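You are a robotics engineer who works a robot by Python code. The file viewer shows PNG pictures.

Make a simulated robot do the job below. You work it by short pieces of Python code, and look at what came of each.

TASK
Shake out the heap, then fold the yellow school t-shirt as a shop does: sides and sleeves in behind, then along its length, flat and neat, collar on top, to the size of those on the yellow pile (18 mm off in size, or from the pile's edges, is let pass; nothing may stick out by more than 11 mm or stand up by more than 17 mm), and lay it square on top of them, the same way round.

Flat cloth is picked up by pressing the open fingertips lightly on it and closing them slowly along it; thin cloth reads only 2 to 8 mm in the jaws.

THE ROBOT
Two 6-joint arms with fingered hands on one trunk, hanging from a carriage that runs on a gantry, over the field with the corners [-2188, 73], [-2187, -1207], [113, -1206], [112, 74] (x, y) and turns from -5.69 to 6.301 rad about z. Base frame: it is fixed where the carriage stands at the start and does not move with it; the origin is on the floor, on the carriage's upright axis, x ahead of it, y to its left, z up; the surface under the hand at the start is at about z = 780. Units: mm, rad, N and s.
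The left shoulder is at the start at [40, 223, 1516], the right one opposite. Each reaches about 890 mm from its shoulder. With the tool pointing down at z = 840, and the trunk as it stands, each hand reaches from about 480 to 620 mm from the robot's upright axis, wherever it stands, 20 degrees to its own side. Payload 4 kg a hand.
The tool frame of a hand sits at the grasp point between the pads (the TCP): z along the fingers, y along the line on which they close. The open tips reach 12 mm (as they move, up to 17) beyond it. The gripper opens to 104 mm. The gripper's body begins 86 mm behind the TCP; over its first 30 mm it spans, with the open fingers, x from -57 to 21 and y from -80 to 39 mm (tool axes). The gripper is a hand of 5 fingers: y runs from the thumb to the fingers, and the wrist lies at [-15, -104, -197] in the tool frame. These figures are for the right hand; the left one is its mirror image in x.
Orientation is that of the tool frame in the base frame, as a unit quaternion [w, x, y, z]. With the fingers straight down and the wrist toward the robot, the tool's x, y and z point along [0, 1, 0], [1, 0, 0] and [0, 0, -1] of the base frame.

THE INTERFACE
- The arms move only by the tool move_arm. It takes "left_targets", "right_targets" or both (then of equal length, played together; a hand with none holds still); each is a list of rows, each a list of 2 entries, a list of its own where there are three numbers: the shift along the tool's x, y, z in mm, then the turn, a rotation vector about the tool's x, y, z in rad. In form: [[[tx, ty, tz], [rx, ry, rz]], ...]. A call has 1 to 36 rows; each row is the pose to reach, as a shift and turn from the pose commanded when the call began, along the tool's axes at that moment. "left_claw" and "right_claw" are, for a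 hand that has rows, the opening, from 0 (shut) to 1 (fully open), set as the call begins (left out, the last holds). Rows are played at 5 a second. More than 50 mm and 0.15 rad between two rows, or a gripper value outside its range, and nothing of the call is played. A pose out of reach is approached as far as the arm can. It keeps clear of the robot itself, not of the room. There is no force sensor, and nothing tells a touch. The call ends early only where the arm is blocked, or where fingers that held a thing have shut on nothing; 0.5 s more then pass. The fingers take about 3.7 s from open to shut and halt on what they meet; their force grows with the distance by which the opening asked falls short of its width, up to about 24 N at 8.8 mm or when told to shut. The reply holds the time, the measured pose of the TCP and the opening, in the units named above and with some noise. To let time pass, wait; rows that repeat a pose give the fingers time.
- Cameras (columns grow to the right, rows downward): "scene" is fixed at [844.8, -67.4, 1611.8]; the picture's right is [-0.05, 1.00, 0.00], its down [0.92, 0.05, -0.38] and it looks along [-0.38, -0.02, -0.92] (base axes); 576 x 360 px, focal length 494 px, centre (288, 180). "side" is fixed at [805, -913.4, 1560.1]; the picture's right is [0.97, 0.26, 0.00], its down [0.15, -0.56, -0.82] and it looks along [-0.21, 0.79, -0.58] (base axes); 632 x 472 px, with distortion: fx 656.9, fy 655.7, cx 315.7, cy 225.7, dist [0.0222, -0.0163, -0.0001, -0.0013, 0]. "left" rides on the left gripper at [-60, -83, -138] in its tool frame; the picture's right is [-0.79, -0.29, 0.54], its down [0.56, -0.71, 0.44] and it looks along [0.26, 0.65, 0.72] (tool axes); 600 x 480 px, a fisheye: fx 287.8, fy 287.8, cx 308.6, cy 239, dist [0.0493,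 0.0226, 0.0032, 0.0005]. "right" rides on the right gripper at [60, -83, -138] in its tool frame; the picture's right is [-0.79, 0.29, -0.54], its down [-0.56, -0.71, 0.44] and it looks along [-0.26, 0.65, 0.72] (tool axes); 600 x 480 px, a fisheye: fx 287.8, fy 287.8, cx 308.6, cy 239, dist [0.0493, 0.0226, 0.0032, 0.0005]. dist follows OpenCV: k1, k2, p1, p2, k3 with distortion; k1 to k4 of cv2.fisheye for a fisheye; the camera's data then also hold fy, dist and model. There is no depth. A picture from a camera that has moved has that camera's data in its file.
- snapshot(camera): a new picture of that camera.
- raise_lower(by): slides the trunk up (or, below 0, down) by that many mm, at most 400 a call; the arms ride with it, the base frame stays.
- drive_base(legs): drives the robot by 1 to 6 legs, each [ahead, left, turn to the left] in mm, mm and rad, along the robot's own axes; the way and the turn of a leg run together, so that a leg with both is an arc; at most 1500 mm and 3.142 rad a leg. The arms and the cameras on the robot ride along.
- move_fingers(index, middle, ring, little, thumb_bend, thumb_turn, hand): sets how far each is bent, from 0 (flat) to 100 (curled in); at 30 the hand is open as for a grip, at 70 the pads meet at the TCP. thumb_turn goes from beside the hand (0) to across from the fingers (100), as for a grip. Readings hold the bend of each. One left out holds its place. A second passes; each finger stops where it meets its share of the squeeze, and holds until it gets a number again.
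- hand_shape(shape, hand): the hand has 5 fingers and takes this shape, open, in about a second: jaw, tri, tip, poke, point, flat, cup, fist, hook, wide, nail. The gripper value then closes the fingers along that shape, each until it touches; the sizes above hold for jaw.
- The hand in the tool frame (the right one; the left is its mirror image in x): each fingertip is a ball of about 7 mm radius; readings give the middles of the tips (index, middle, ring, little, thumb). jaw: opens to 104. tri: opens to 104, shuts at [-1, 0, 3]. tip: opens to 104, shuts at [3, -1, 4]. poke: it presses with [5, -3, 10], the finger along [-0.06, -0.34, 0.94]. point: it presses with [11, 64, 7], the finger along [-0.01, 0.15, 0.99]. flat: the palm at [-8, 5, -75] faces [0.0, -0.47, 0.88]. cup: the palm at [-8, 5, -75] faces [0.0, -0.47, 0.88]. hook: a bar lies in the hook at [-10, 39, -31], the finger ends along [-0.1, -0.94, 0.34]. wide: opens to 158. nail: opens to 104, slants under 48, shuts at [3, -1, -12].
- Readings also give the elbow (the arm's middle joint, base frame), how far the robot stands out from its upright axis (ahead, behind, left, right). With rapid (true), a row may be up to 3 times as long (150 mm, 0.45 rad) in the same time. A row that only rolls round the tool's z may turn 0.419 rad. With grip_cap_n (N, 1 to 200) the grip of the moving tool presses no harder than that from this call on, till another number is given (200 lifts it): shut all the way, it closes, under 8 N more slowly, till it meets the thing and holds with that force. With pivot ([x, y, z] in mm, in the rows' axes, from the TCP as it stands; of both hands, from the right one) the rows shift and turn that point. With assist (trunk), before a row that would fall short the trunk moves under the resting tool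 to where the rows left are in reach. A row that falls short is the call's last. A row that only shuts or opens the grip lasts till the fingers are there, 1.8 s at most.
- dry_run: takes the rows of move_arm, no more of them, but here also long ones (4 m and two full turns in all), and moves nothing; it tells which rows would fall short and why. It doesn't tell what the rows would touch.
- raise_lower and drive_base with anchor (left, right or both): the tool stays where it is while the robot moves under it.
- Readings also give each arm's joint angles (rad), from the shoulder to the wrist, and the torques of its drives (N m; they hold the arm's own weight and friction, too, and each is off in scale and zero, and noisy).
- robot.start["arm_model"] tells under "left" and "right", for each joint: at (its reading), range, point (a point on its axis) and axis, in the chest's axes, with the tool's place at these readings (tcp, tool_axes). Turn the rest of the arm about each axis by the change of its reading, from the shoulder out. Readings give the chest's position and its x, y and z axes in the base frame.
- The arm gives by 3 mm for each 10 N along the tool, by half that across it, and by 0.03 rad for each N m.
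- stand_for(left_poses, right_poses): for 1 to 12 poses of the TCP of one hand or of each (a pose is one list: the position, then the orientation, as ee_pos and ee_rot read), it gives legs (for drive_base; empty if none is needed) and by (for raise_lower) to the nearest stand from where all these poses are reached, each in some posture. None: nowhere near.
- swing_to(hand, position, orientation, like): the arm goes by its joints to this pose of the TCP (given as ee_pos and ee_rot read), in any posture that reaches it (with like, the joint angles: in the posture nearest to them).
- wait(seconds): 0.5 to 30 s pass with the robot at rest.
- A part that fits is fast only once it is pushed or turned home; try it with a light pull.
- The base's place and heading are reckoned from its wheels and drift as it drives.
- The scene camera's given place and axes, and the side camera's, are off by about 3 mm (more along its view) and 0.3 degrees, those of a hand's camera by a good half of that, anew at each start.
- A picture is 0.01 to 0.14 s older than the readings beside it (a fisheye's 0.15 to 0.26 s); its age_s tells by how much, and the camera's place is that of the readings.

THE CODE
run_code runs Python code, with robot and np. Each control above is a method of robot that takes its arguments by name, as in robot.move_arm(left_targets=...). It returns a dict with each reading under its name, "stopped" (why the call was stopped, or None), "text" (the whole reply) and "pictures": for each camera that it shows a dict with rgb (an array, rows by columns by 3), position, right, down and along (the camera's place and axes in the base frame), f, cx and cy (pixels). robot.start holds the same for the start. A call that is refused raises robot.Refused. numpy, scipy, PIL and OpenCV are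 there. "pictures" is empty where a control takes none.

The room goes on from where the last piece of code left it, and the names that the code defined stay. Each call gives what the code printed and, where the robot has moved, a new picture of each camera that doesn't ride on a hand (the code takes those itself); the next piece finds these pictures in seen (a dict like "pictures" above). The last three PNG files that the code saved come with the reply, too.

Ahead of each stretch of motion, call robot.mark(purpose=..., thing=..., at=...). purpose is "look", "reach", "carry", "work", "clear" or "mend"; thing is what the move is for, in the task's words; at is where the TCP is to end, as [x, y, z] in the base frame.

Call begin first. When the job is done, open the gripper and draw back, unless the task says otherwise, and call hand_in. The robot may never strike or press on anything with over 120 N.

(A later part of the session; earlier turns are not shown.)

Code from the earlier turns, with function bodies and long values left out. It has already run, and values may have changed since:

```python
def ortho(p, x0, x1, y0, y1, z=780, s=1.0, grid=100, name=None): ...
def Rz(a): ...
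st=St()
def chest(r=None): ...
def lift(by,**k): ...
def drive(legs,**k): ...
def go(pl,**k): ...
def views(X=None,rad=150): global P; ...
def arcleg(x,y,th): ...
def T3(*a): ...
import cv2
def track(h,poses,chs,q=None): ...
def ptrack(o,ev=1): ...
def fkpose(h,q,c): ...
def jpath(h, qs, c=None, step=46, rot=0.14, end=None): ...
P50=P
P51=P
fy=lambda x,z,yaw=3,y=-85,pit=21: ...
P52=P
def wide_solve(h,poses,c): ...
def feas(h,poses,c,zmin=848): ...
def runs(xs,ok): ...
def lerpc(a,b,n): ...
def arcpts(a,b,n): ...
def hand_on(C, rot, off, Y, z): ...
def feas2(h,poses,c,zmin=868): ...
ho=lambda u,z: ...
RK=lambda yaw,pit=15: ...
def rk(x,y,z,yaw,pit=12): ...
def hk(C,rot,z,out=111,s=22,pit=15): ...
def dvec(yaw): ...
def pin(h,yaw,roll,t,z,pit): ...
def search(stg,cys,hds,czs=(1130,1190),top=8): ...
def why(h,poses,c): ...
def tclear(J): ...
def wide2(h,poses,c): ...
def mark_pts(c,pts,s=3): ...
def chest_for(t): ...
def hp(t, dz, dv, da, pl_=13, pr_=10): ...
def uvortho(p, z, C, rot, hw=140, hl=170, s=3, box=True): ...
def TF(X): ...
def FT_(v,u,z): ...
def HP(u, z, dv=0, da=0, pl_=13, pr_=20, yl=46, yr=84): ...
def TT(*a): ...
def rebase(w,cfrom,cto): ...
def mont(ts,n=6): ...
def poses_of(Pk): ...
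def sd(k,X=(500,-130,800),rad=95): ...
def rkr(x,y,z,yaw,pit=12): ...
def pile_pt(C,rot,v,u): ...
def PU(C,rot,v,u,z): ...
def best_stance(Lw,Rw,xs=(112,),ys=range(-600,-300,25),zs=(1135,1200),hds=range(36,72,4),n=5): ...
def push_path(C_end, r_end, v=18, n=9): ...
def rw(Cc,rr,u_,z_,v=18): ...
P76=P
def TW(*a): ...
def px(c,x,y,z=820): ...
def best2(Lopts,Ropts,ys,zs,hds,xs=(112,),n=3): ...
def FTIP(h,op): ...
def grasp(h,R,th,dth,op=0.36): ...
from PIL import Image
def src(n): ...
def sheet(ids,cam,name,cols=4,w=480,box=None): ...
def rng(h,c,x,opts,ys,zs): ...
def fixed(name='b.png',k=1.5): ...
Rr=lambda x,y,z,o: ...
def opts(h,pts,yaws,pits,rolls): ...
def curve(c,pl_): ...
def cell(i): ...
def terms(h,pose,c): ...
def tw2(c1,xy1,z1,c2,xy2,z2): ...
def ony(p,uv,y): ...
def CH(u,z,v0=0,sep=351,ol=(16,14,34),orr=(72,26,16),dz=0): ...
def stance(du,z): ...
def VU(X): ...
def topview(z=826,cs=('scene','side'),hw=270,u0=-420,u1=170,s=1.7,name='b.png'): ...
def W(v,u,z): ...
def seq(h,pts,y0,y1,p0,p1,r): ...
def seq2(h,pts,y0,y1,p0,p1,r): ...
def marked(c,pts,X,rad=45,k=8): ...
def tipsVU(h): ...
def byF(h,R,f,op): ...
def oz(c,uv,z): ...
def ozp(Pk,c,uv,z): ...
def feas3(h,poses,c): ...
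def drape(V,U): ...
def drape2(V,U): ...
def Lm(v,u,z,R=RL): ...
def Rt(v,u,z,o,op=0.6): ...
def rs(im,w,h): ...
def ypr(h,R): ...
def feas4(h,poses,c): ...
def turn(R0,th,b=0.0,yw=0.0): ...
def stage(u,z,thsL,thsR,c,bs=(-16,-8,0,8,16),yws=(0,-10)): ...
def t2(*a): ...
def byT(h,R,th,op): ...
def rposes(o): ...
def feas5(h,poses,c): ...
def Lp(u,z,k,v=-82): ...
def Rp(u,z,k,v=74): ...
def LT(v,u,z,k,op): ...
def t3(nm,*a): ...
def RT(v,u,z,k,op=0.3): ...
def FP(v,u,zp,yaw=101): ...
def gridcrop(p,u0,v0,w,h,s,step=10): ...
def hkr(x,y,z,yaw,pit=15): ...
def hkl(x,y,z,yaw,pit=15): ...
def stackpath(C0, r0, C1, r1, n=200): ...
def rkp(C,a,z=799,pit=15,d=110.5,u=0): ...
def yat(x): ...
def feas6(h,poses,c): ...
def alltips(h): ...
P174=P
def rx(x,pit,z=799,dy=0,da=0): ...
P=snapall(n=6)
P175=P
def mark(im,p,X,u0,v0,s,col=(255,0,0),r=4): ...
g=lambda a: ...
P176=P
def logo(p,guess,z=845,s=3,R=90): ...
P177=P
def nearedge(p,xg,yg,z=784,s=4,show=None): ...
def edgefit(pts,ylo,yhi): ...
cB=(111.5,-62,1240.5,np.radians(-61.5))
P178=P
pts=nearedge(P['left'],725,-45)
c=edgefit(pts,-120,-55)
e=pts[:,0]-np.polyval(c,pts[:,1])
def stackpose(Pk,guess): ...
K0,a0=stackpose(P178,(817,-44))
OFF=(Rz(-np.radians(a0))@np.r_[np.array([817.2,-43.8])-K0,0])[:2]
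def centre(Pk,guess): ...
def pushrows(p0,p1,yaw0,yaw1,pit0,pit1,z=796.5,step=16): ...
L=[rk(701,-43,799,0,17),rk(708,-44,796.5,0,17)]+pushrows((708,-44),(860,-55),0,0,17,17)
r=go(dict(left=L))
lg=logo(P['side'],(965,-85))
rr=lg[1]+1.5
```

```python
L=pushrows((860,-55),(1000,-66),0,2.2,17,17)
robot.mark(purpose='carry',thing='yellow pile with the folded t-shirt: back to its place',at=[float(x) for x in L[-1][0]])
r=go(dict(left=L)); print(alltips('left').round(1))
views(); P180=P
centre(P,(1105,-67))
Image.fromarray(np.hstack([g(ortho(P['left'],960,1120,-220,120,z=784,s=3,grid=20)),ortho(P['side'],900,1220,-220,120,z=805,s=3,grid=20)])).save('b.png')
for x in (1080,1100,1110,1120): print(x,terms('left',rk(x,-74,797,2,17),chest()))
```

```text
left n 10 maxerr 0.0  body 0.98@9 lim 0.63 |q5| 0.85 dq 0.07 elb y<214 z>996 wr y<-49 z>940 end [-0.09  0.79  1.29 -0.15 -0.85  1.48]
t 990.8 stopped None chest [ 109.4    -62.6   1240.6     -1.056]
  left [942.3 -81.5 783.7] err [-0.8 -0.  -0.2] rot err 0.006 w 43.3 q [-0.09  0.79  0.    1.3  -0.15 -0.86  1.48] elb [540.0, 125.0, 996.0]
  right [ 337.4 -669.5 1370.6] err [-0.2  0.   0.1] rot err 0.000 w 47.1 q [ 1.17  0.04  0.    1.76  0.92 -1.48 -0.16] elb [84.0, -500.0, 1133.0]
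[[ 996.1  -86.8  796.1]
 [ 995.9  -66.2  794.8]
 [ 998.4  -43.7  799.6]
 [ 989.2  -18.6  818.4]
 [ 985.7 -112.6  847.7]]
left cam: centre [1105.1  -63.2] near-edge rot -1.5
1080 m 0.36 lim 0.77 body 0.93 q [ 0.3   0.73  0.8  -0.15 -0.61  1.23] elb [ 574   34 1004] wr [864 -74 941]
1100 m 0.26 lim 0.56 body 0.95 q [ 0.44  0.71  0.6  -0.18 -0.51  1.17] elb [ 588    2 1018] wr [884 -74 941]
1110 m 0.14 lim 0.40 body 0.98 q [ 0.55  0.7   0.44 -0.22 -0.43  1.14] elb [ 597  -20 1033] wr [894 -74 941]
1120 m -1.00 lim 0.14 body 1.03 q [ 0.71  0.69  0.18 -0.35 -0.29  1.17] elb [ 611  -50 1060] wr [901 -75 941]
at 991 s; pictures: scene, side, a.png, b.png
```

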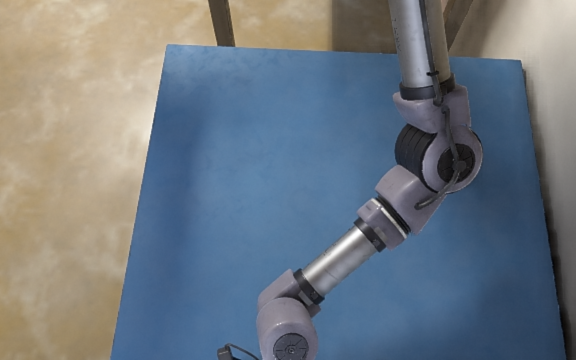

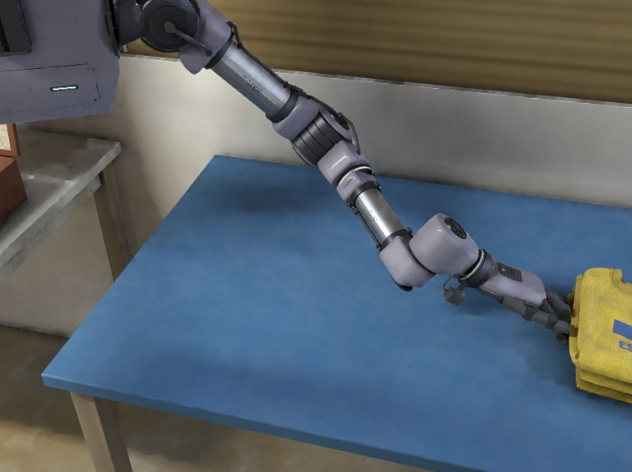

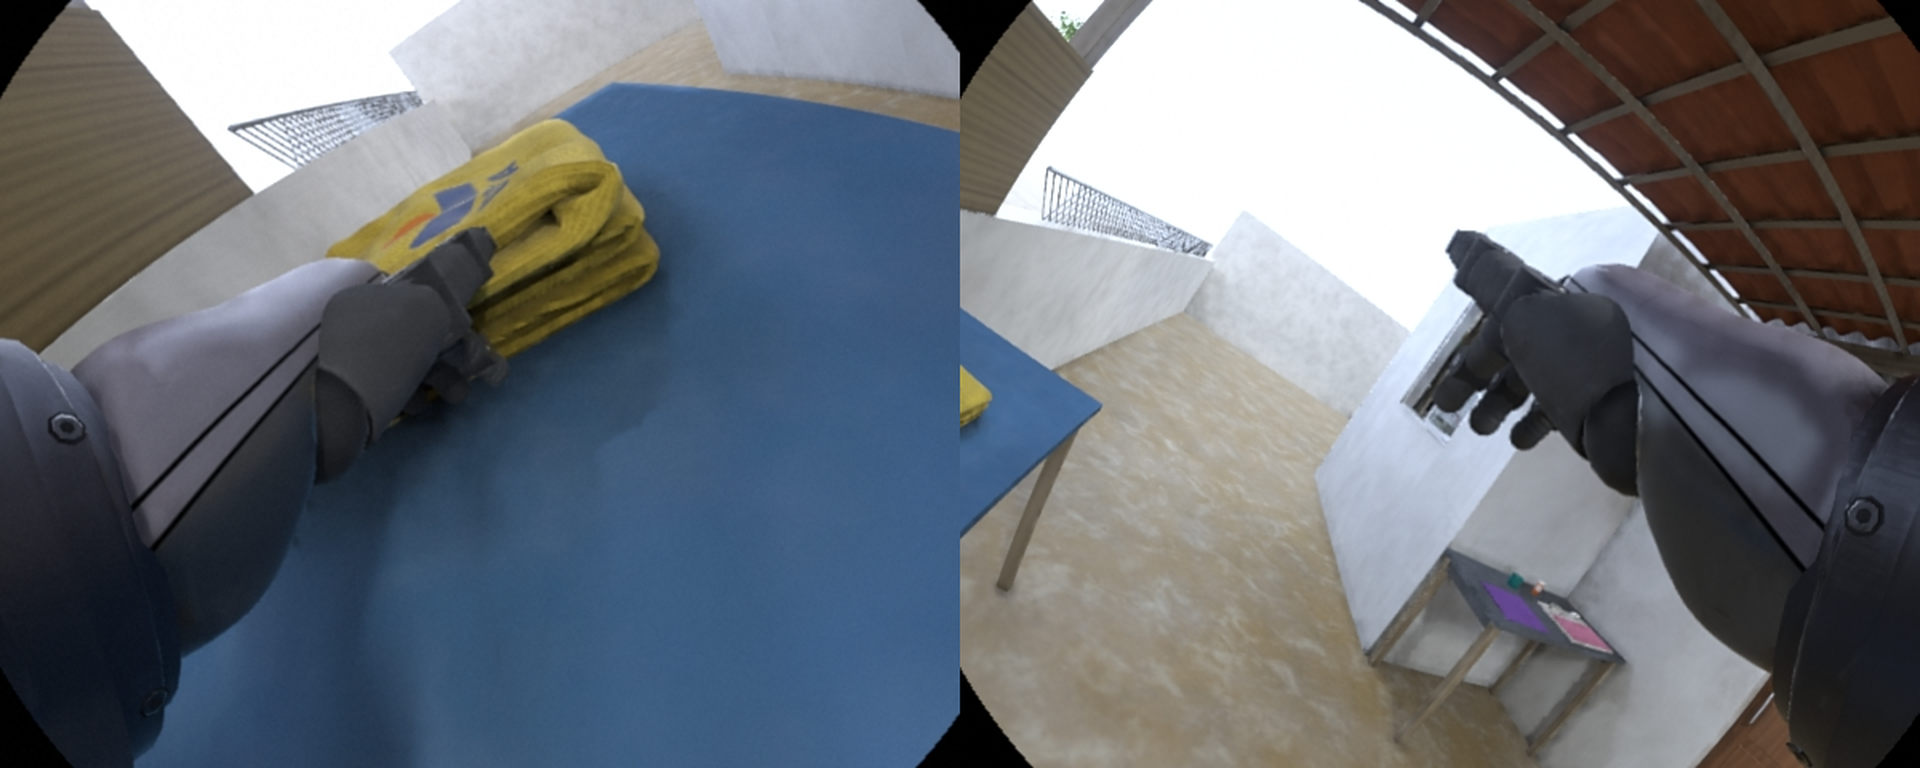

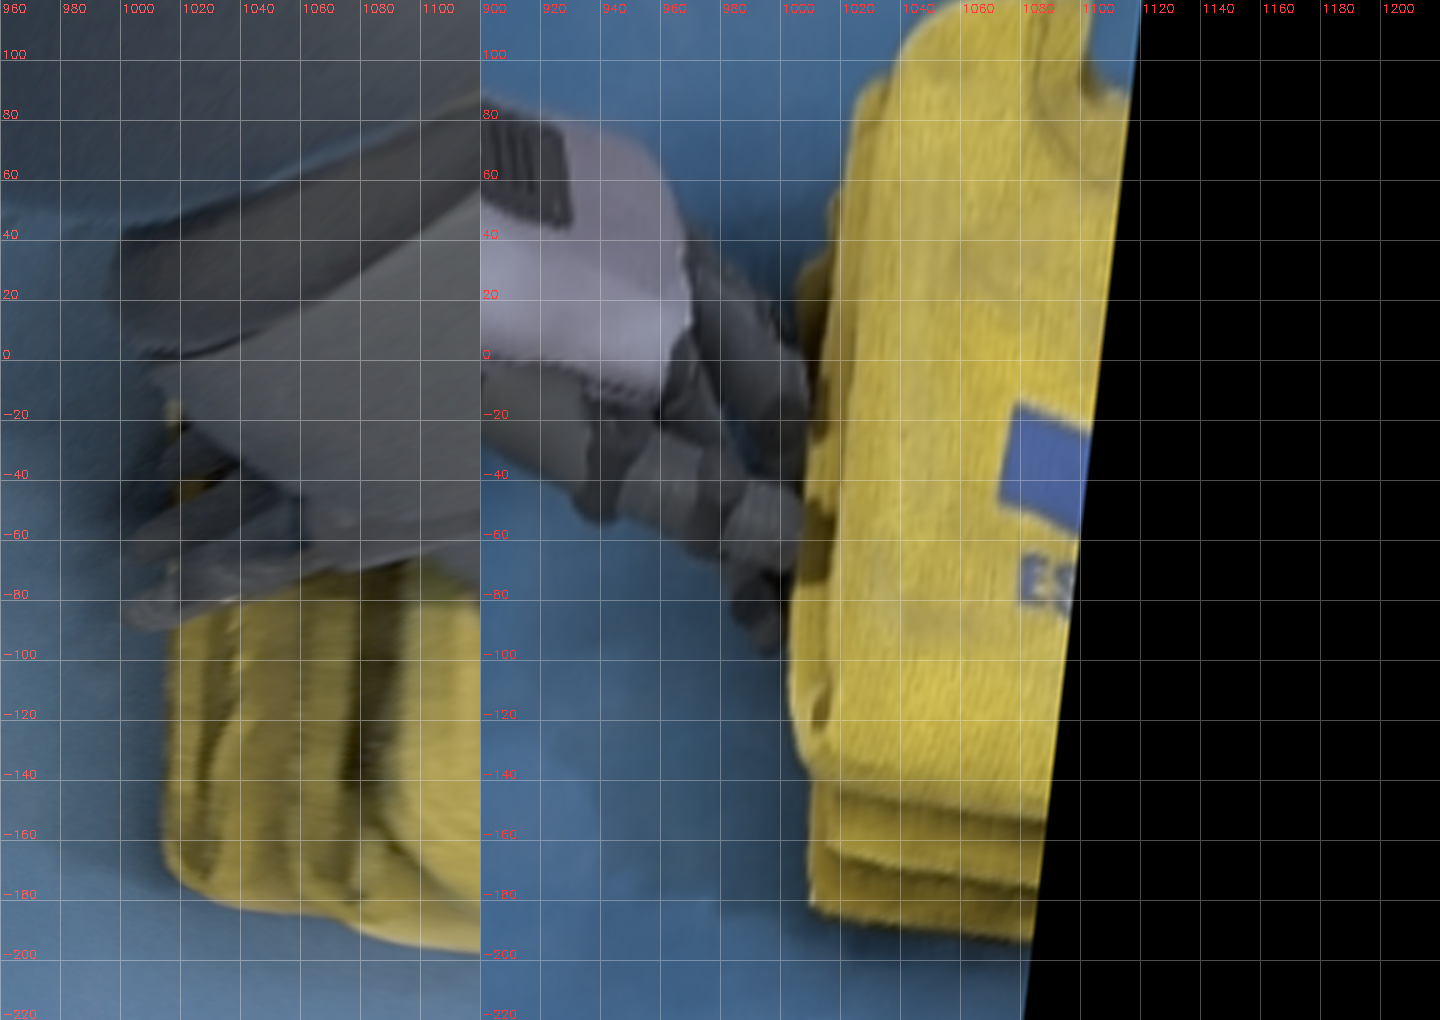

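```python
c=chest()
for xh in (1092,1100):
    zs=np.linspace(1240,1020,8); print(xh)
    o=track('left',[rk(xh,-73,803,1.4,17)]*8,[(c[0],c[1],z,c[3]) for z in zs],q=np.array([0.44,0.71,0.6,-0.18,-0.51,1.17])); ptrack(o)
for cz in (1010,1020,1035):
    print(cz)
    ps=[rk(x,y,797,1,p) for x,y,p in ((1110,-73,17),(1140,-75,18),(1170,-77,21),(1190,-78,24),(1203,-79,26),(1208,-79,27),(1212,-79,28))]
    o2=track('left',ps,[(c[0],c[1],cz,c[3])]*len(ps),q=o[-1][0]); ptrack(o2)
print(terms('right',(st.cmd['right'][0]-[0,0,220],st.cmd['right'][1]),(c[0],c[1],1020,c[3])))
```

```text
1092
  q [ 0.35  0.73  0.74 -0.12 -0.58  1.17] e 0.0 body 0.95 elb [ 582   24 1011] wr [876 -71 947]
  q [ 0.29  0.79  0.9  -0.04 -0.69  1.14] e 0.0 body 0.99 elb [584  46 985] wr [876 -71 947]
  q [ 0.25  0.84  1.02  0.03 -0.78  1.13] e 0.0 body 1.03 elb [589  63 963] wr [876 -71 947]
  q [ 0.22  0.9   1.11  0.1  -0.86  1.13] e 0.0 body 1.09 elb [596  78 944] wr [876 -71 947]
  q [ 0.21  0.96  1.19  0.16 -0.93  1.13] e 0.0 body 1.15 elb [603  90 926] wr [876 -71 947]
  q [ 0.2   1.02  1.26  0.22 -0.99  1.13] e 0.0 body 1.21 elb [610  99 911] wr [876 -71 947]
  q [ 0.2   1.07  1.31  0.27 -1.05  1.12] e 0.0 body 1.26 elb [617 107 896] wr [876 -71 947]
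  q [ 0.21  1.13  1.36  0.33 -1.1   1.11] e 0.0 body 1.32 elb [624 112 882] wr [876 -71 947]
1100
  q [ 0.41  0.73  0.65 -0.14 -0.53  1.14] e 0.0 body 0.96 elb [ 587   11 1017] wr [884 -71 947]
  q [ 0.35  0.78  0.83 -0.04 -0.66  1.11] e 0.0 body 0.99 elb [588  34 988] wr [884 -71 947]
  q [ 0.3   0.83  0.96  0.03 -0.76  1.1 ] e 0.0 body 1.03 elb [593  52 965] wr [884 -71 947]
  q [ 0.27  0.89  1.06  0.09 -0.84  1.09] e 0.0 body 1.08 elb [598  67 944] wr [884 -71 947]
  q [ 0.26  0.94  1.14  0.15 -0.91  1.09] e 0.0 body 1.13 elb [605  79 925] wr [884 -71 947]
  q [ 0.25  0.99  1.21  0.21 -0.98  1.08] e 0.0 body 1.18 elb [611  88 908] wr [884 -71 947]
  q [ 0.26  1.05  1.26  0.26 -1.04  1.07] e 0.0 body 1.24 elb [618  95 892] wr [884 -71 947]
  q [ 0.28  1.09  1.3   0.3  -1.1   1.05] e 0.0 body 1.29 elb [625 100 875] wr [884 -71 947]
1010
  q [ 0.35  1.06  1.24  0.29 -1.08  0.98] e 0.0 body 1.28 elb [627  86 863] wr [894 -70 941]
  q [ 0.56  0.97  1.03  0.2  -1.    0.82] e 0.0 body 1.24 elb [633  39 860] wr [921 -72 937]
  q [ 0.75  0.89  0.77  0.07 -0.83  0.73] e 0.0 body 1.24 elb [640  -4 873] wr [944 -74 925]
  q [ 0.91  0.85  0.53 -0.05 -0.65  0.7 ] e 0.0 body 1.24 elb [645 -33 893] wr [958 -76 913]
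  q [ 1.16  0.82  0.14 -0.3  -0.4   0.76] e 1.0 body 1.22 elb [654 -63 943] wr [966 -77 905]
  q [ 1.05  0.81  0.3  -0.17 -0.47  0.7 ] e 15.9 body 1.21 elb [649 -56 918] wr [963 -82 901]
  q [ 1.2   0.8   0.05 -0.34 -0.31  0.76] e 22.7 body 1.20 elb [654 -70 951] wr [963 -83 896]
1020
  q [ 0.34  1.05  1.23  0.28 -1.06  0.99] e 0.0 body 1.26 elb [625  85 869] wr [894 -70 941]
  q [ 0.55  0.96  1.01  0.19 -0.98  0.83] e 0.0 body 1.23 elb [632  38 867] wr [921 -72 937]
  q [ 0.74  0.88  0.75  0.06 -0.81  0.74] e 0.0 body 1.23 elb [638  -5 880] wr [944 -74 925]
  q [ 0.91  0.84  0.5  -0.07 -0.62  0.72] e 0.0 body 1.24 elb [645 -35 903] wr [958 -76 913]
  q [ 1.21  0.81  0.05 -0.37 -0.33  0.79] e 14.9 body 1.21 elb [654 -68 964] wr [964 -81 912]
  q [ 0.99  0.81  0.35 -0.15 -0.47  0.72] e 19.7 body 1.21 elb [646 -52 915] wr [960 -82 900]
  q [ 1.18  0.8   0.05 -0.33 -0.3   0.77] e 27.1 body 1.20 elb [652 -71 956] wr [961 -84 896]
1035
  q [ 0.32  1.03  1.21  0.26 -1.03  1.  ] e 0.0 body 1.24 elb [622  84 878] wr [894 -70 941]
  q [ 0.53  0.94  0.99  0.18 -0.95  0.85] e 0.0 body 1.21 elb [629  37 877] wr [921 -72 937]
  q [ 0.73  0.87  0.72  0.05 -0.77  0.76] e 0.0 body 1.21 elb [637  -7 891] wr [944 -74 925]
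  q [ 0.92  0.83  0.44 -0.1  -0.57  0.74] e 0.0 body 1.23 elb [644 -40 918] wr [958 -76 913]
  q [ 1.16  0.8   0.05 -0.32 -0.32  0.78] e 16.5 body 1.20 elb [652 -69 967] wr [960 -81 904]
  q [ 1.23  0.8   0.05 -0.46 -0.22  0.87] e 71.4 body 1.20 elb [654 -73 982] wr [964 -93 936]
  q [ 0.94  0.8   0.37 -0.15 -0.44  0.75] e 31.7 body 1.20 elb [642 -50 918] wr [955 -84 895]
m 0.44 lim 0.44 body 0.44 q [ 1.17  0.04  1.76  0.92 -1.48 -0.16] elb [  84 -500  913] wr [ 120 -644 1198]
at 991 s; pictures: none, as the robot has not moved
```

```python
c=chest()
for cy,hd in ((-62,-65),(-50,-66),(-40,-67),(-30,-68),(-45,-64)):
    cc=(112,cy,1240,np.radians(hd)); print('==',cy,hd)
    hold=rk(1100,-73,803,1.4,17)
    chs=arcpts(c,cc,3)+[(112,cy,z,cc[3]) for z in np.linspace(1240,1020,6)[1:]]
    o=track('left',[hold]*len(chs),chs,q=np.array([0.44,0.71,0.6,-0.18,-0.51,1.17])); ptrack(o[2:3]+o[-1:]); print('   max e %.1f'%max(a[1] for a in o))
    ps=[rk(x,y,797,1,p) for x,y,p in ((1110,-73,17),(1140,-75,18),(1170,-77,21),(1190,-78,24),(1203,-79,26),(1208,-79,27),(1212,-79,28))]
    o2=track('left',ps,[chs[-1]]*len(ps),q=o[-1][0]); ptrack(o2[1:2]+o2[4:])
```

```text
== -62 -65
  q [ 0.21  0.83  0.77 -0.05 -0.57  1.27] e 0.0 body 1.02 elb [ 594   32 1019] wr [884 -71 947]
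  q [-0.11  1.36  1.41  0.51 -1.    1.37] e 38.8 body 1.55 elb [645 118 944] wr [879 -99 940]
   max e 38.8
  q [-0.69  1.74  1.2   0.68 -0.57  1.81] e 0.0 body 1.93 elb [ 664   85 1045] wr [921 -72 937]
  q [-1.13  1.97  0.73  0.5  -0.19  2.51] e 95.5 body 2.16 elb [ 675    9 1049] wr [970 -84 970]
  q [-1.13  1.97  0.68  0.44 -0.17  2.61] e 120.0 body 2.16 elb [ 675    7 1050] wr [973 -84 982]
  q [-1.13  1.98  0.63  0.36 -0.15  2.72] e 142.3 body 2.17 elb [ 675    6 1051] wr [975 -84 993]
== -50 -66
  q [ 0.21  0.83  0.77 -0.05 -0.58  1.29] e 0.0 body 1.02 elb [ 596   37 1020] wr [884 -71 947]
  q [-0.16  1.38  1.41  0.52 -0.99  1.43] e 38.5 body 1.57 elb [649 124 952] wr [878 -99 938]
   max e 38.5
  q [-0.68  1.73  1.2   0.68 -0.59  1.81] e 0.0 body 1.92 elb [ 666   90 1043] wr [921 -72 937]
  q [-1.13  1.97  0.74  0.54 -0.21  2.47] e 93.1 body 2.16 elb [ 676   12 1049] wr [970 -84 968]
  q [-1.13  1.97  0.69  0.48 -0.18  2.56] e 116.1 body 2.16 elb [ 676   11 1049] wr [973 -84 980]
  q [-1.13  1.97  0.65  0.42 -0.16  2.66] e 138.7 body 2.16 elb [ 676    9 1050] wr [975 -85 991]
== -40 -67
  q [ 0.2   0.84  0.77 -0.06 -0.58  1.31] e 0.0 body 1.03 elb [ 597   41 1020] wr [884 -71 947]
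  q [-0.2   1.41  1.41  0.53 -0.99  1.47] e 40.3 body 1.60 elb [653 126 960] wr [ 878 -100  936]
   max e 40.3
  q [-0.66  1.71  1.2   0.68 -0.61  1.79] e 0.0 body 1.90 elb [ 667   94 1039] wr [921 -72 937]
  q [-1.13  1.96  0.74  0.57 -0.22  2.45] e 90.1 body 2.15 elb [ 677   15 1048] wr [970 -84 966]
  q [-1.13  1.96  0.7   0.52 -0.2   2.53] e 112.3 body 2.15 elb [ 677   13 1048] wr [973 -84 977]
  q [-1.13  1.97  0.65  0.46 -0.18  2.63] e 135.2 body 2.16 elb [ 677   12 1049] wr [975 -85 988]
== -30 -68
  q [ 0.19  0.84  0.77 -0.06 -0.59  1.33] e 0.0 body 1.03 elb [ 599   45 1021] wr [884 -71 947]
  q [-0.18  1.39  1.41  0.53 -1.01  1.46] e 45.5 body 1.58 elb [655 126 955] wr [ 876 -104  936]
   max e 45.5
  q [-0.63  1.69  1.2   0.68 -0.63  1.77] e 0.0 body 1.88 elb [ 669   99 1036] wr [921 -72 937]
  q [-1.13  1.95  0.74  0.59 -0.23  2.42] e 87.5 body 2.14 elb [ 678   17 1047] wr [970 -85 964]
  q [-1.13  1.96  0.7   0.55 -0.21  2.5 ] e 109.3 body 2.15 elb [ 678   16 1048] wr [973 -85 975]
  q [-1.13  1.96  0.66  0.49 -0.19  2.59] e 132.2 body 2.15 elb [ 678   14 1048] wr [975 -85 986]
== -45 -64
  q [ 0.31  0.78  0.72 -0.1  -0.57  1.23] e 0.0 body 0.98 elb [ 592   29 1016] wr [884 -71 947]
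  q [ 0.01  1.29  1.37  0.43 -1.03  1.3 ] e 0.0 body 1.48 elb [640 134 924] wr [884 -71 947]
   max e 0.0
  q [ 0.4   1.06  1.08  0.26 -0.98  0.96] e 0.0 body 1.28 elb [640  65 876] wr [921 -72 937]
  q [ 0.94  0.88  0.37 -0.14 -0.52  0.79] e 0.0 body 1.28 elb [653 -42 914] wr [967 -77 905]
  q [ 1.09  0.86  0.15 -0.32 -0.37  0.85] e 0.7 body 1.26 elb [658 -59 943] wr [969 -77 901]
  q [ 1.05  0.86  0.18 -0.3  -0.37  0.85] e 6.3 body 1.26 elb [657 -57 936] wr [968 -78 897]
at 991 s; pictures: none, as the robot has not moved
```

```python
L=pushrows((1000,-66),(1104,-72.5),2.2,1.0,17,17)+[rk(1099,-72.3,799,1,17),rk(1094,-72,803,1,17)]
robot.mark(purpose='carry',thing='yellow pile with the folded t-shirt: back to its place',at=[float(x) for x in L[-1][0]])
r=go(dict(left=L)); print(alltips('left').round(1))
views(); P181=P
centre(P,(1209,-71))
r=lift(-212,anchor='left'); print(alltips('left').round(1))
views(); P182=P
centre(P,(1209,-71))
Image.fromarray(np.hstack([g(ortho(Pk['left'],1060,1220,-230,110,z=784,s=3,grid=20)) for Pk in (P181,P182)])).save('b.png')
```

```text
left n 10 maxerr 0.0  body 0.94@5 lim 0.52 |q5| 0.47 dq 0.15 elb y<119 z>995 wr y<-67 z>940 end [ 0.36  0.74  0.72 -0.12 -0.56  1.15]
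t 993.4 stopped None chest [ 109.5    -62.6   1240.5     -1.056]
  left [1037.   -86.3  789.7] err [ 0.2 -0.  -0.7] rot err 0.005 w 43.7 q [ 0.36  0.74  0.    0.72 -0.12 -0.56  1.15] elb [583.1, 22.0, 1013.0]
  right [ 337.4 -669.5 1370.6] err [-0.2  0.   0.1] rot err 0.000 w 47.1 q [ 1.17  0.04  0.    1.76  0.92 -1.48 -0.16] elb [84.0, -500.0, 1133.0]
[[1089.9  -93.2  801.5]
 [1091.   -72.4  801. ]
 [1094.   -50.   805.7]
 [1085.5  -24.6  824.5]
 [1079.3 -118.4  853.9]]
left cam: centre [1208.4  -70.6] near-edge rot -2.3
t 997.2 stopped None chest [ 109.5    -62.6   1030.4     -1.056]
  left [1036.6  -86.3  790.4] err [0. 0. 0.] rot err 0.000 w 43.7 q [ 0.2   1.11  0.    1.34  0.32 -1.07  1.1 ] elb [622.0, 112.0, 888.0]
  right [ 337.4 -669.5 1158.8] err [0. 0. 0.] rot err 0.000 w 47.1 q [ 1.16  0.04  0.    1.76  0.92 -1.48 -0.16] elb [83.0, -499.0, 921.0]
[[1090.7  -94.2  802.4]
 [1090.6  -72.4  801.7]
 [1093.6  -50.   806.4]
 [1085.1  -24.6  825.2]
 [1078.9 -118.4  854.6]]
left cam: centre [1208.4  -71. ] near-edge rot -2.6
at 997 s; pictures: scene, side, a.png, b.png
```

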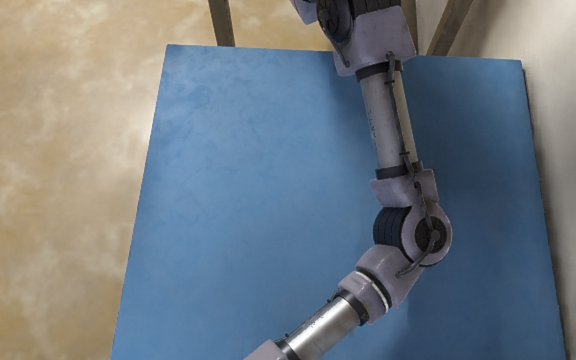

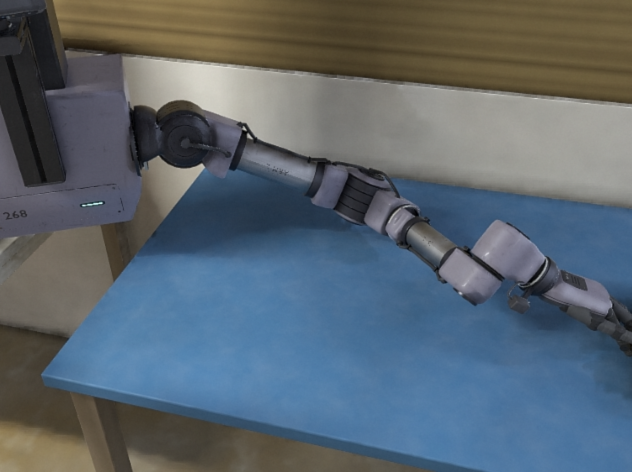

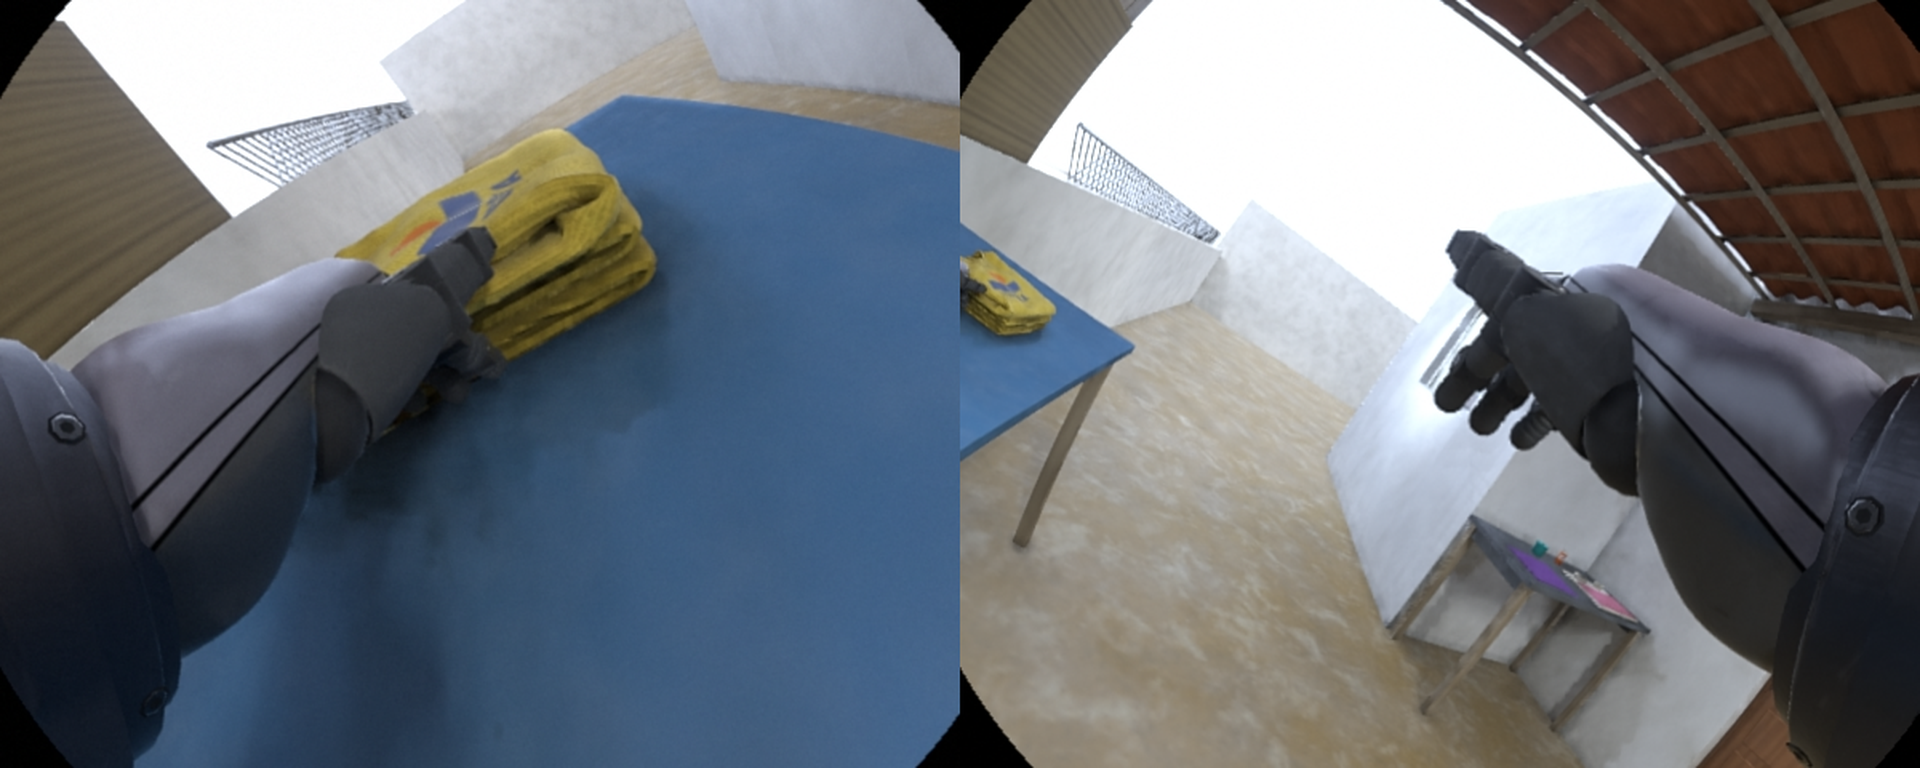

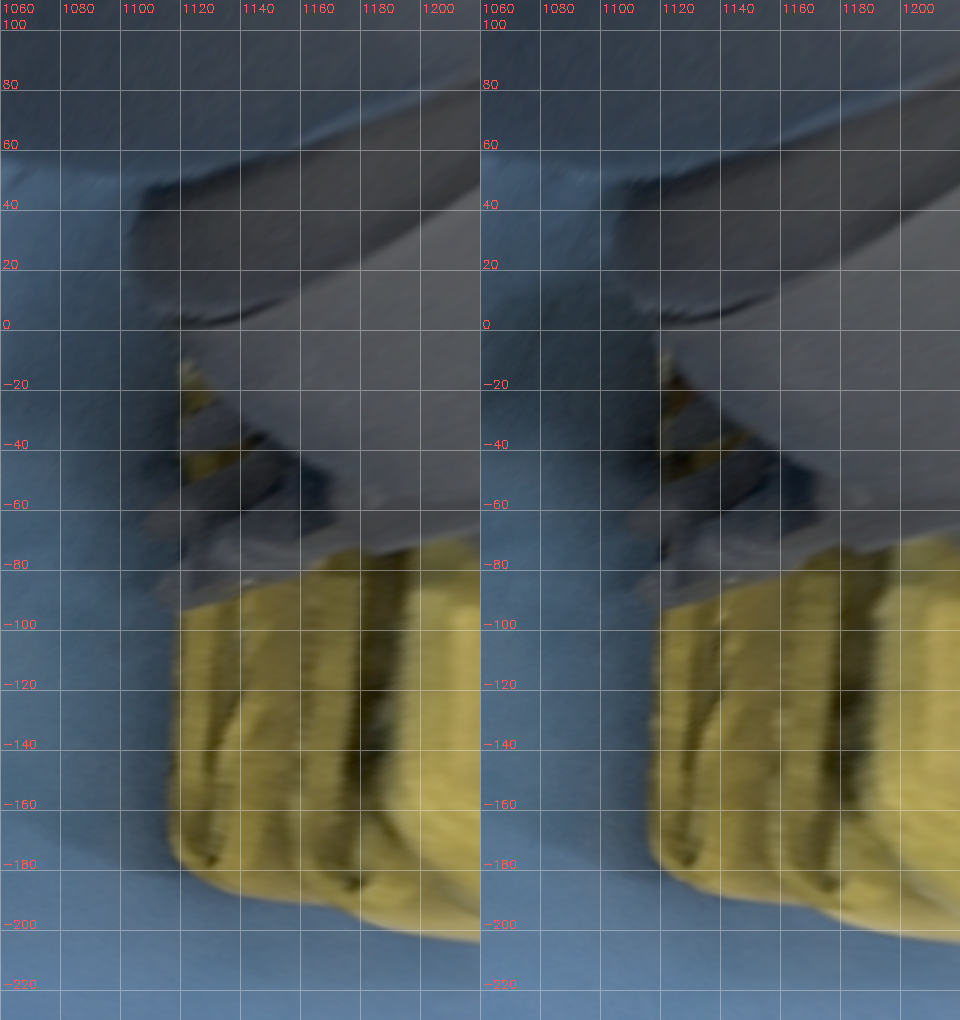

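```python
for nm,Pk in (('50',P50),('51',P51),('52',P52)):
    pts=nearedge(Pk['left'],1220,-80)
    try:
        c=edgefit(pts,-160,-100); e=pts[:,0]-np.polyval(c,pts[:,1]); yc=pts[(e>12)&(pts[:,1]<-150),1].max(); a=-np.degrees(np.arctan(c[0])); K=np.array([np.polyval(c,yc),yc])
        print(nm,K.round(1),'rot %.1f'%a,'centre',(K+(Rz(np.radians(a))@np.r_[OFF,0])[:2]).round(1))
    except Exception as ex: print(nm,ex)
Image.fromarray(np.hstack([g(ortho(Pk['left'],1160,1320,-240,100,z=784,s=3,grid=20)) for Pk in (P50,P51,P52)]+[g(ortho(P51['left'],1160,1320,-240,100,z=806,s=3,grid=20))])).save('b.png')
Image.fromarray(np.hstack([g(ortho(Pk['left'],1100,1660,-400,0,z=780.6,s=1.7,grid=50)) for Pk in (P51,P182)])).save('c.png')
Image.fromarray(np.hstack([g(gridcrop(P51['left'],230,60,230,230,4)),g(gridcrop(P182['left'],200,50,230,230,4))])).save('a.png')
```

```text
50 [1197.1 -185. ] rot -9.1 centre [1303.4  -83.4]
51 [1197.3 -181. ] rot -9.5 centre [1304.4  -80.2]
52 [1196.1 -179. ] rot -10.2 centre [1304.4  -79.5]
at 997 s; pictures: b.png, c.png, a.png
```

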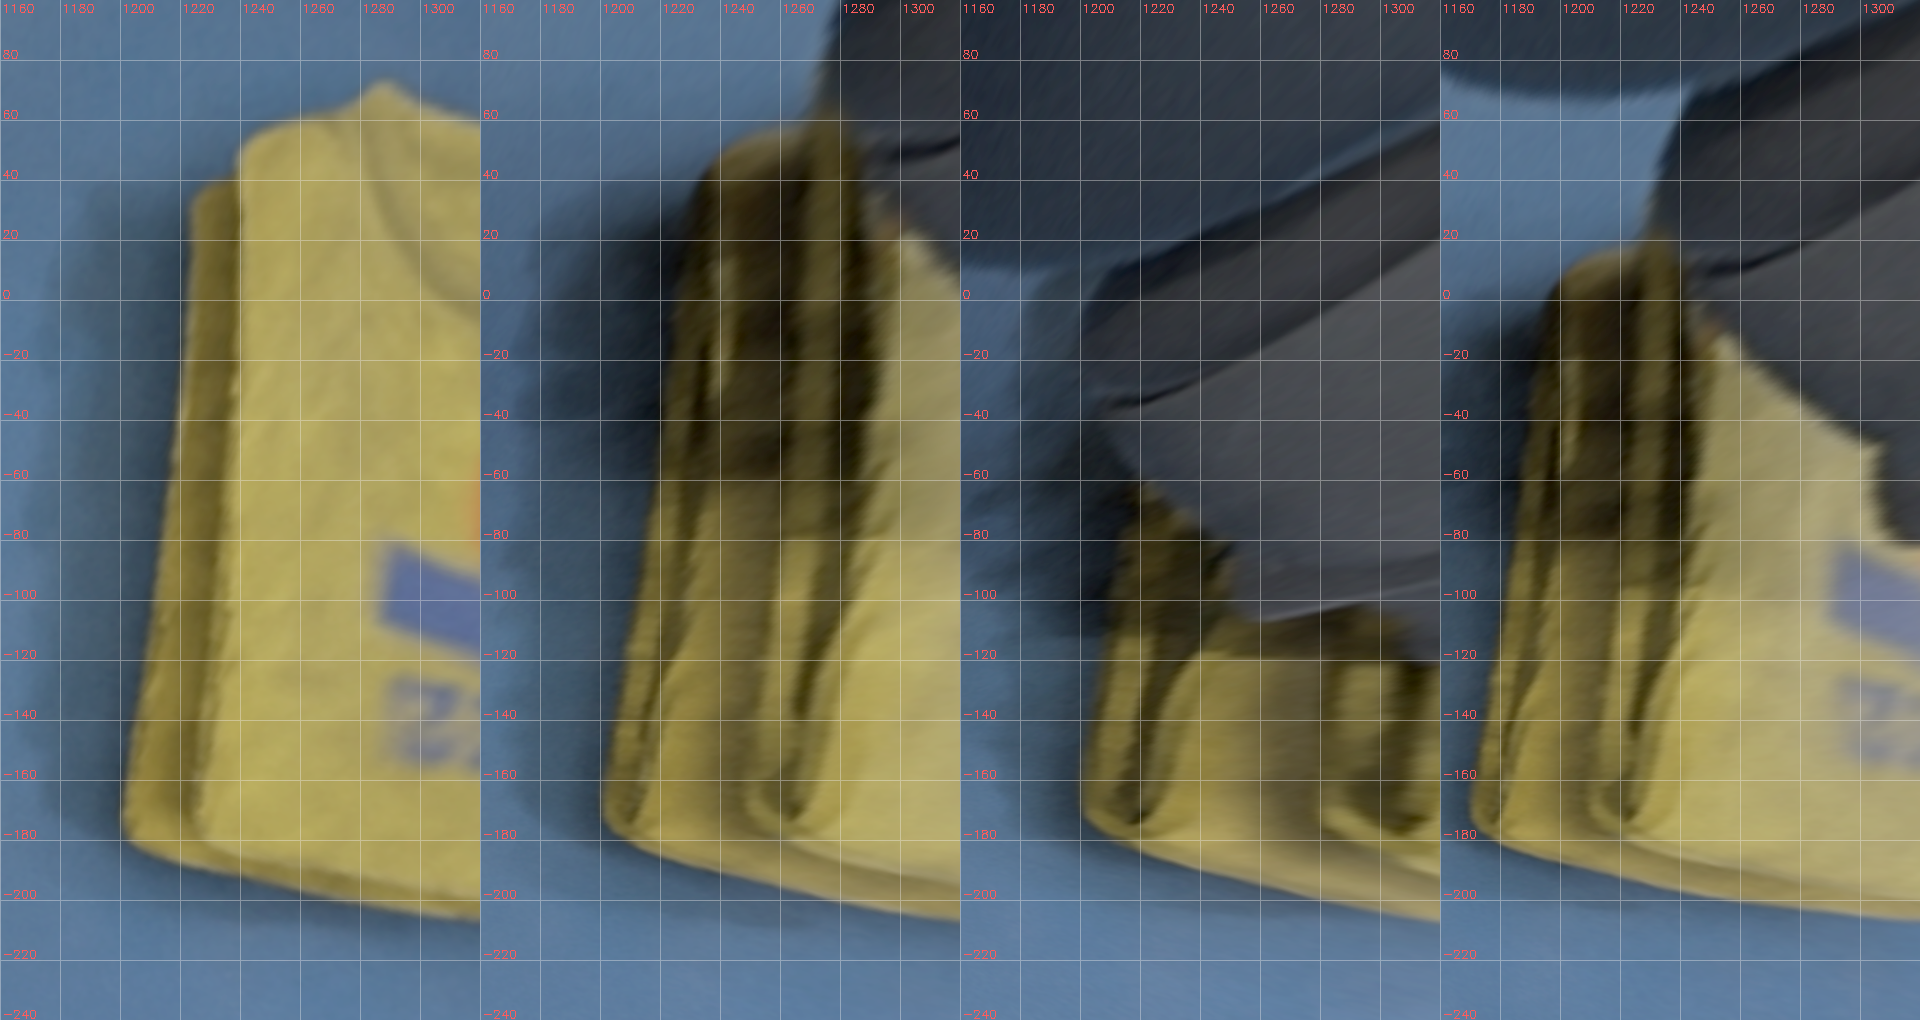

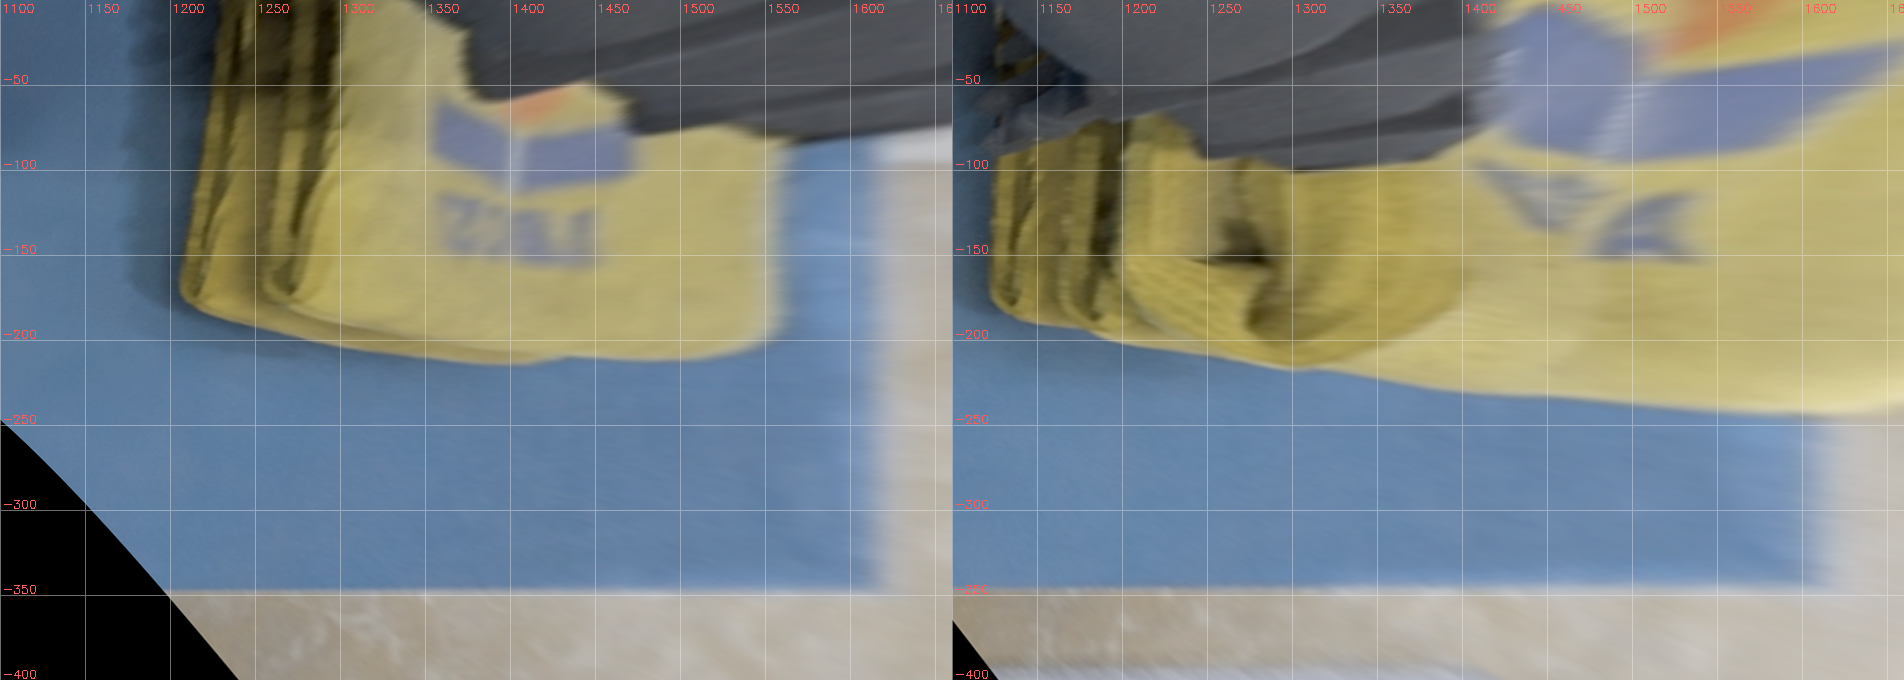

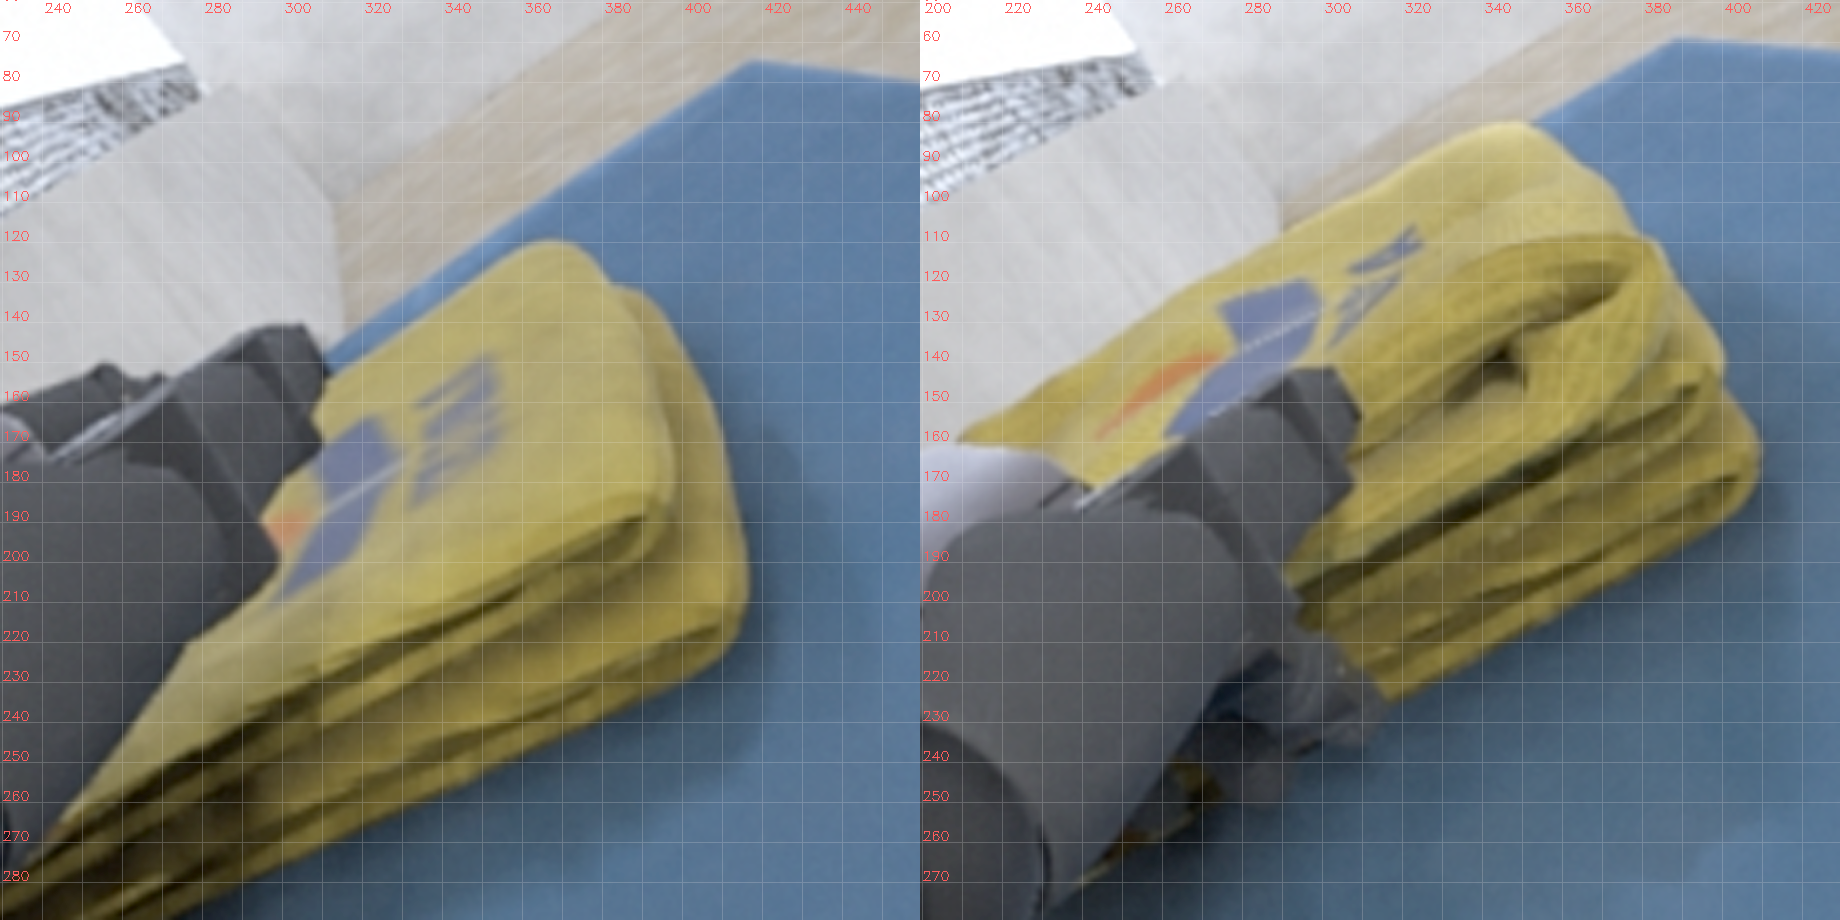

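```python
A=ortho(P50['left'],1160,1460,-230,70,z=821,s=3,grid=20)
print(logo(P50['left'],(1303,-110),z=822))
for k in (58,74,75,76):
    Pk=globals()['P%d'%k]
    for c in ('scene',):
        for gs in ((550,-30),(550,-160),(550,-100)):
            try: print(k,c,gs,logo(Pk[c],gs,z=822))
            except Exception as ex: print(k,c,gs,'--')
B_=ortho(P76['scene'],400,700,-170,130,z=821,s=3,grid=20)
Image.fromarray(np.hstack([A,B_])).save('b.png')
```

```text
(array([1300. , -113.3]), np.float64(-5.7), array([1302.3,  -81.2]), np.float64(-4.0), 16770)
58 scene (550, -30) --
58 scene (550, -160) --
58 scene (550, -100) --
74 scene (550, -30) --
74 scene (550, -160) (array([ 533.7, -218.9]), np.float64(-11.8), array([ 540.7, -188.1]), np.float64(-12.8), 19187)
74 scene (550, -100) --
75 scene (550, -30) --
75 scene (550, -160) (array([ 554.2, -109.9]), np.float64(2.9), array([553.9, -87. ]), np.float64(0.7), 19440)
75 scene (550, -100) (array([ 554.2, -109.9]), np.float64(2.9), array([552.9, -77.7]), np.float64(2.2), 19440)
76 scene (550, -30) (array([552.7, -35.4]), np.float64(9.0), array([547.8,  -3.3]), np.float64(8.8), 19464)
76 scene (550, -160) --
76 scene (550, -100) (array([551.9, -72.9]), np.float64(3.5), array([547.2, -18. ]), np.float64(4.9), 3464)
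at 997 s; pictures: b.png
```

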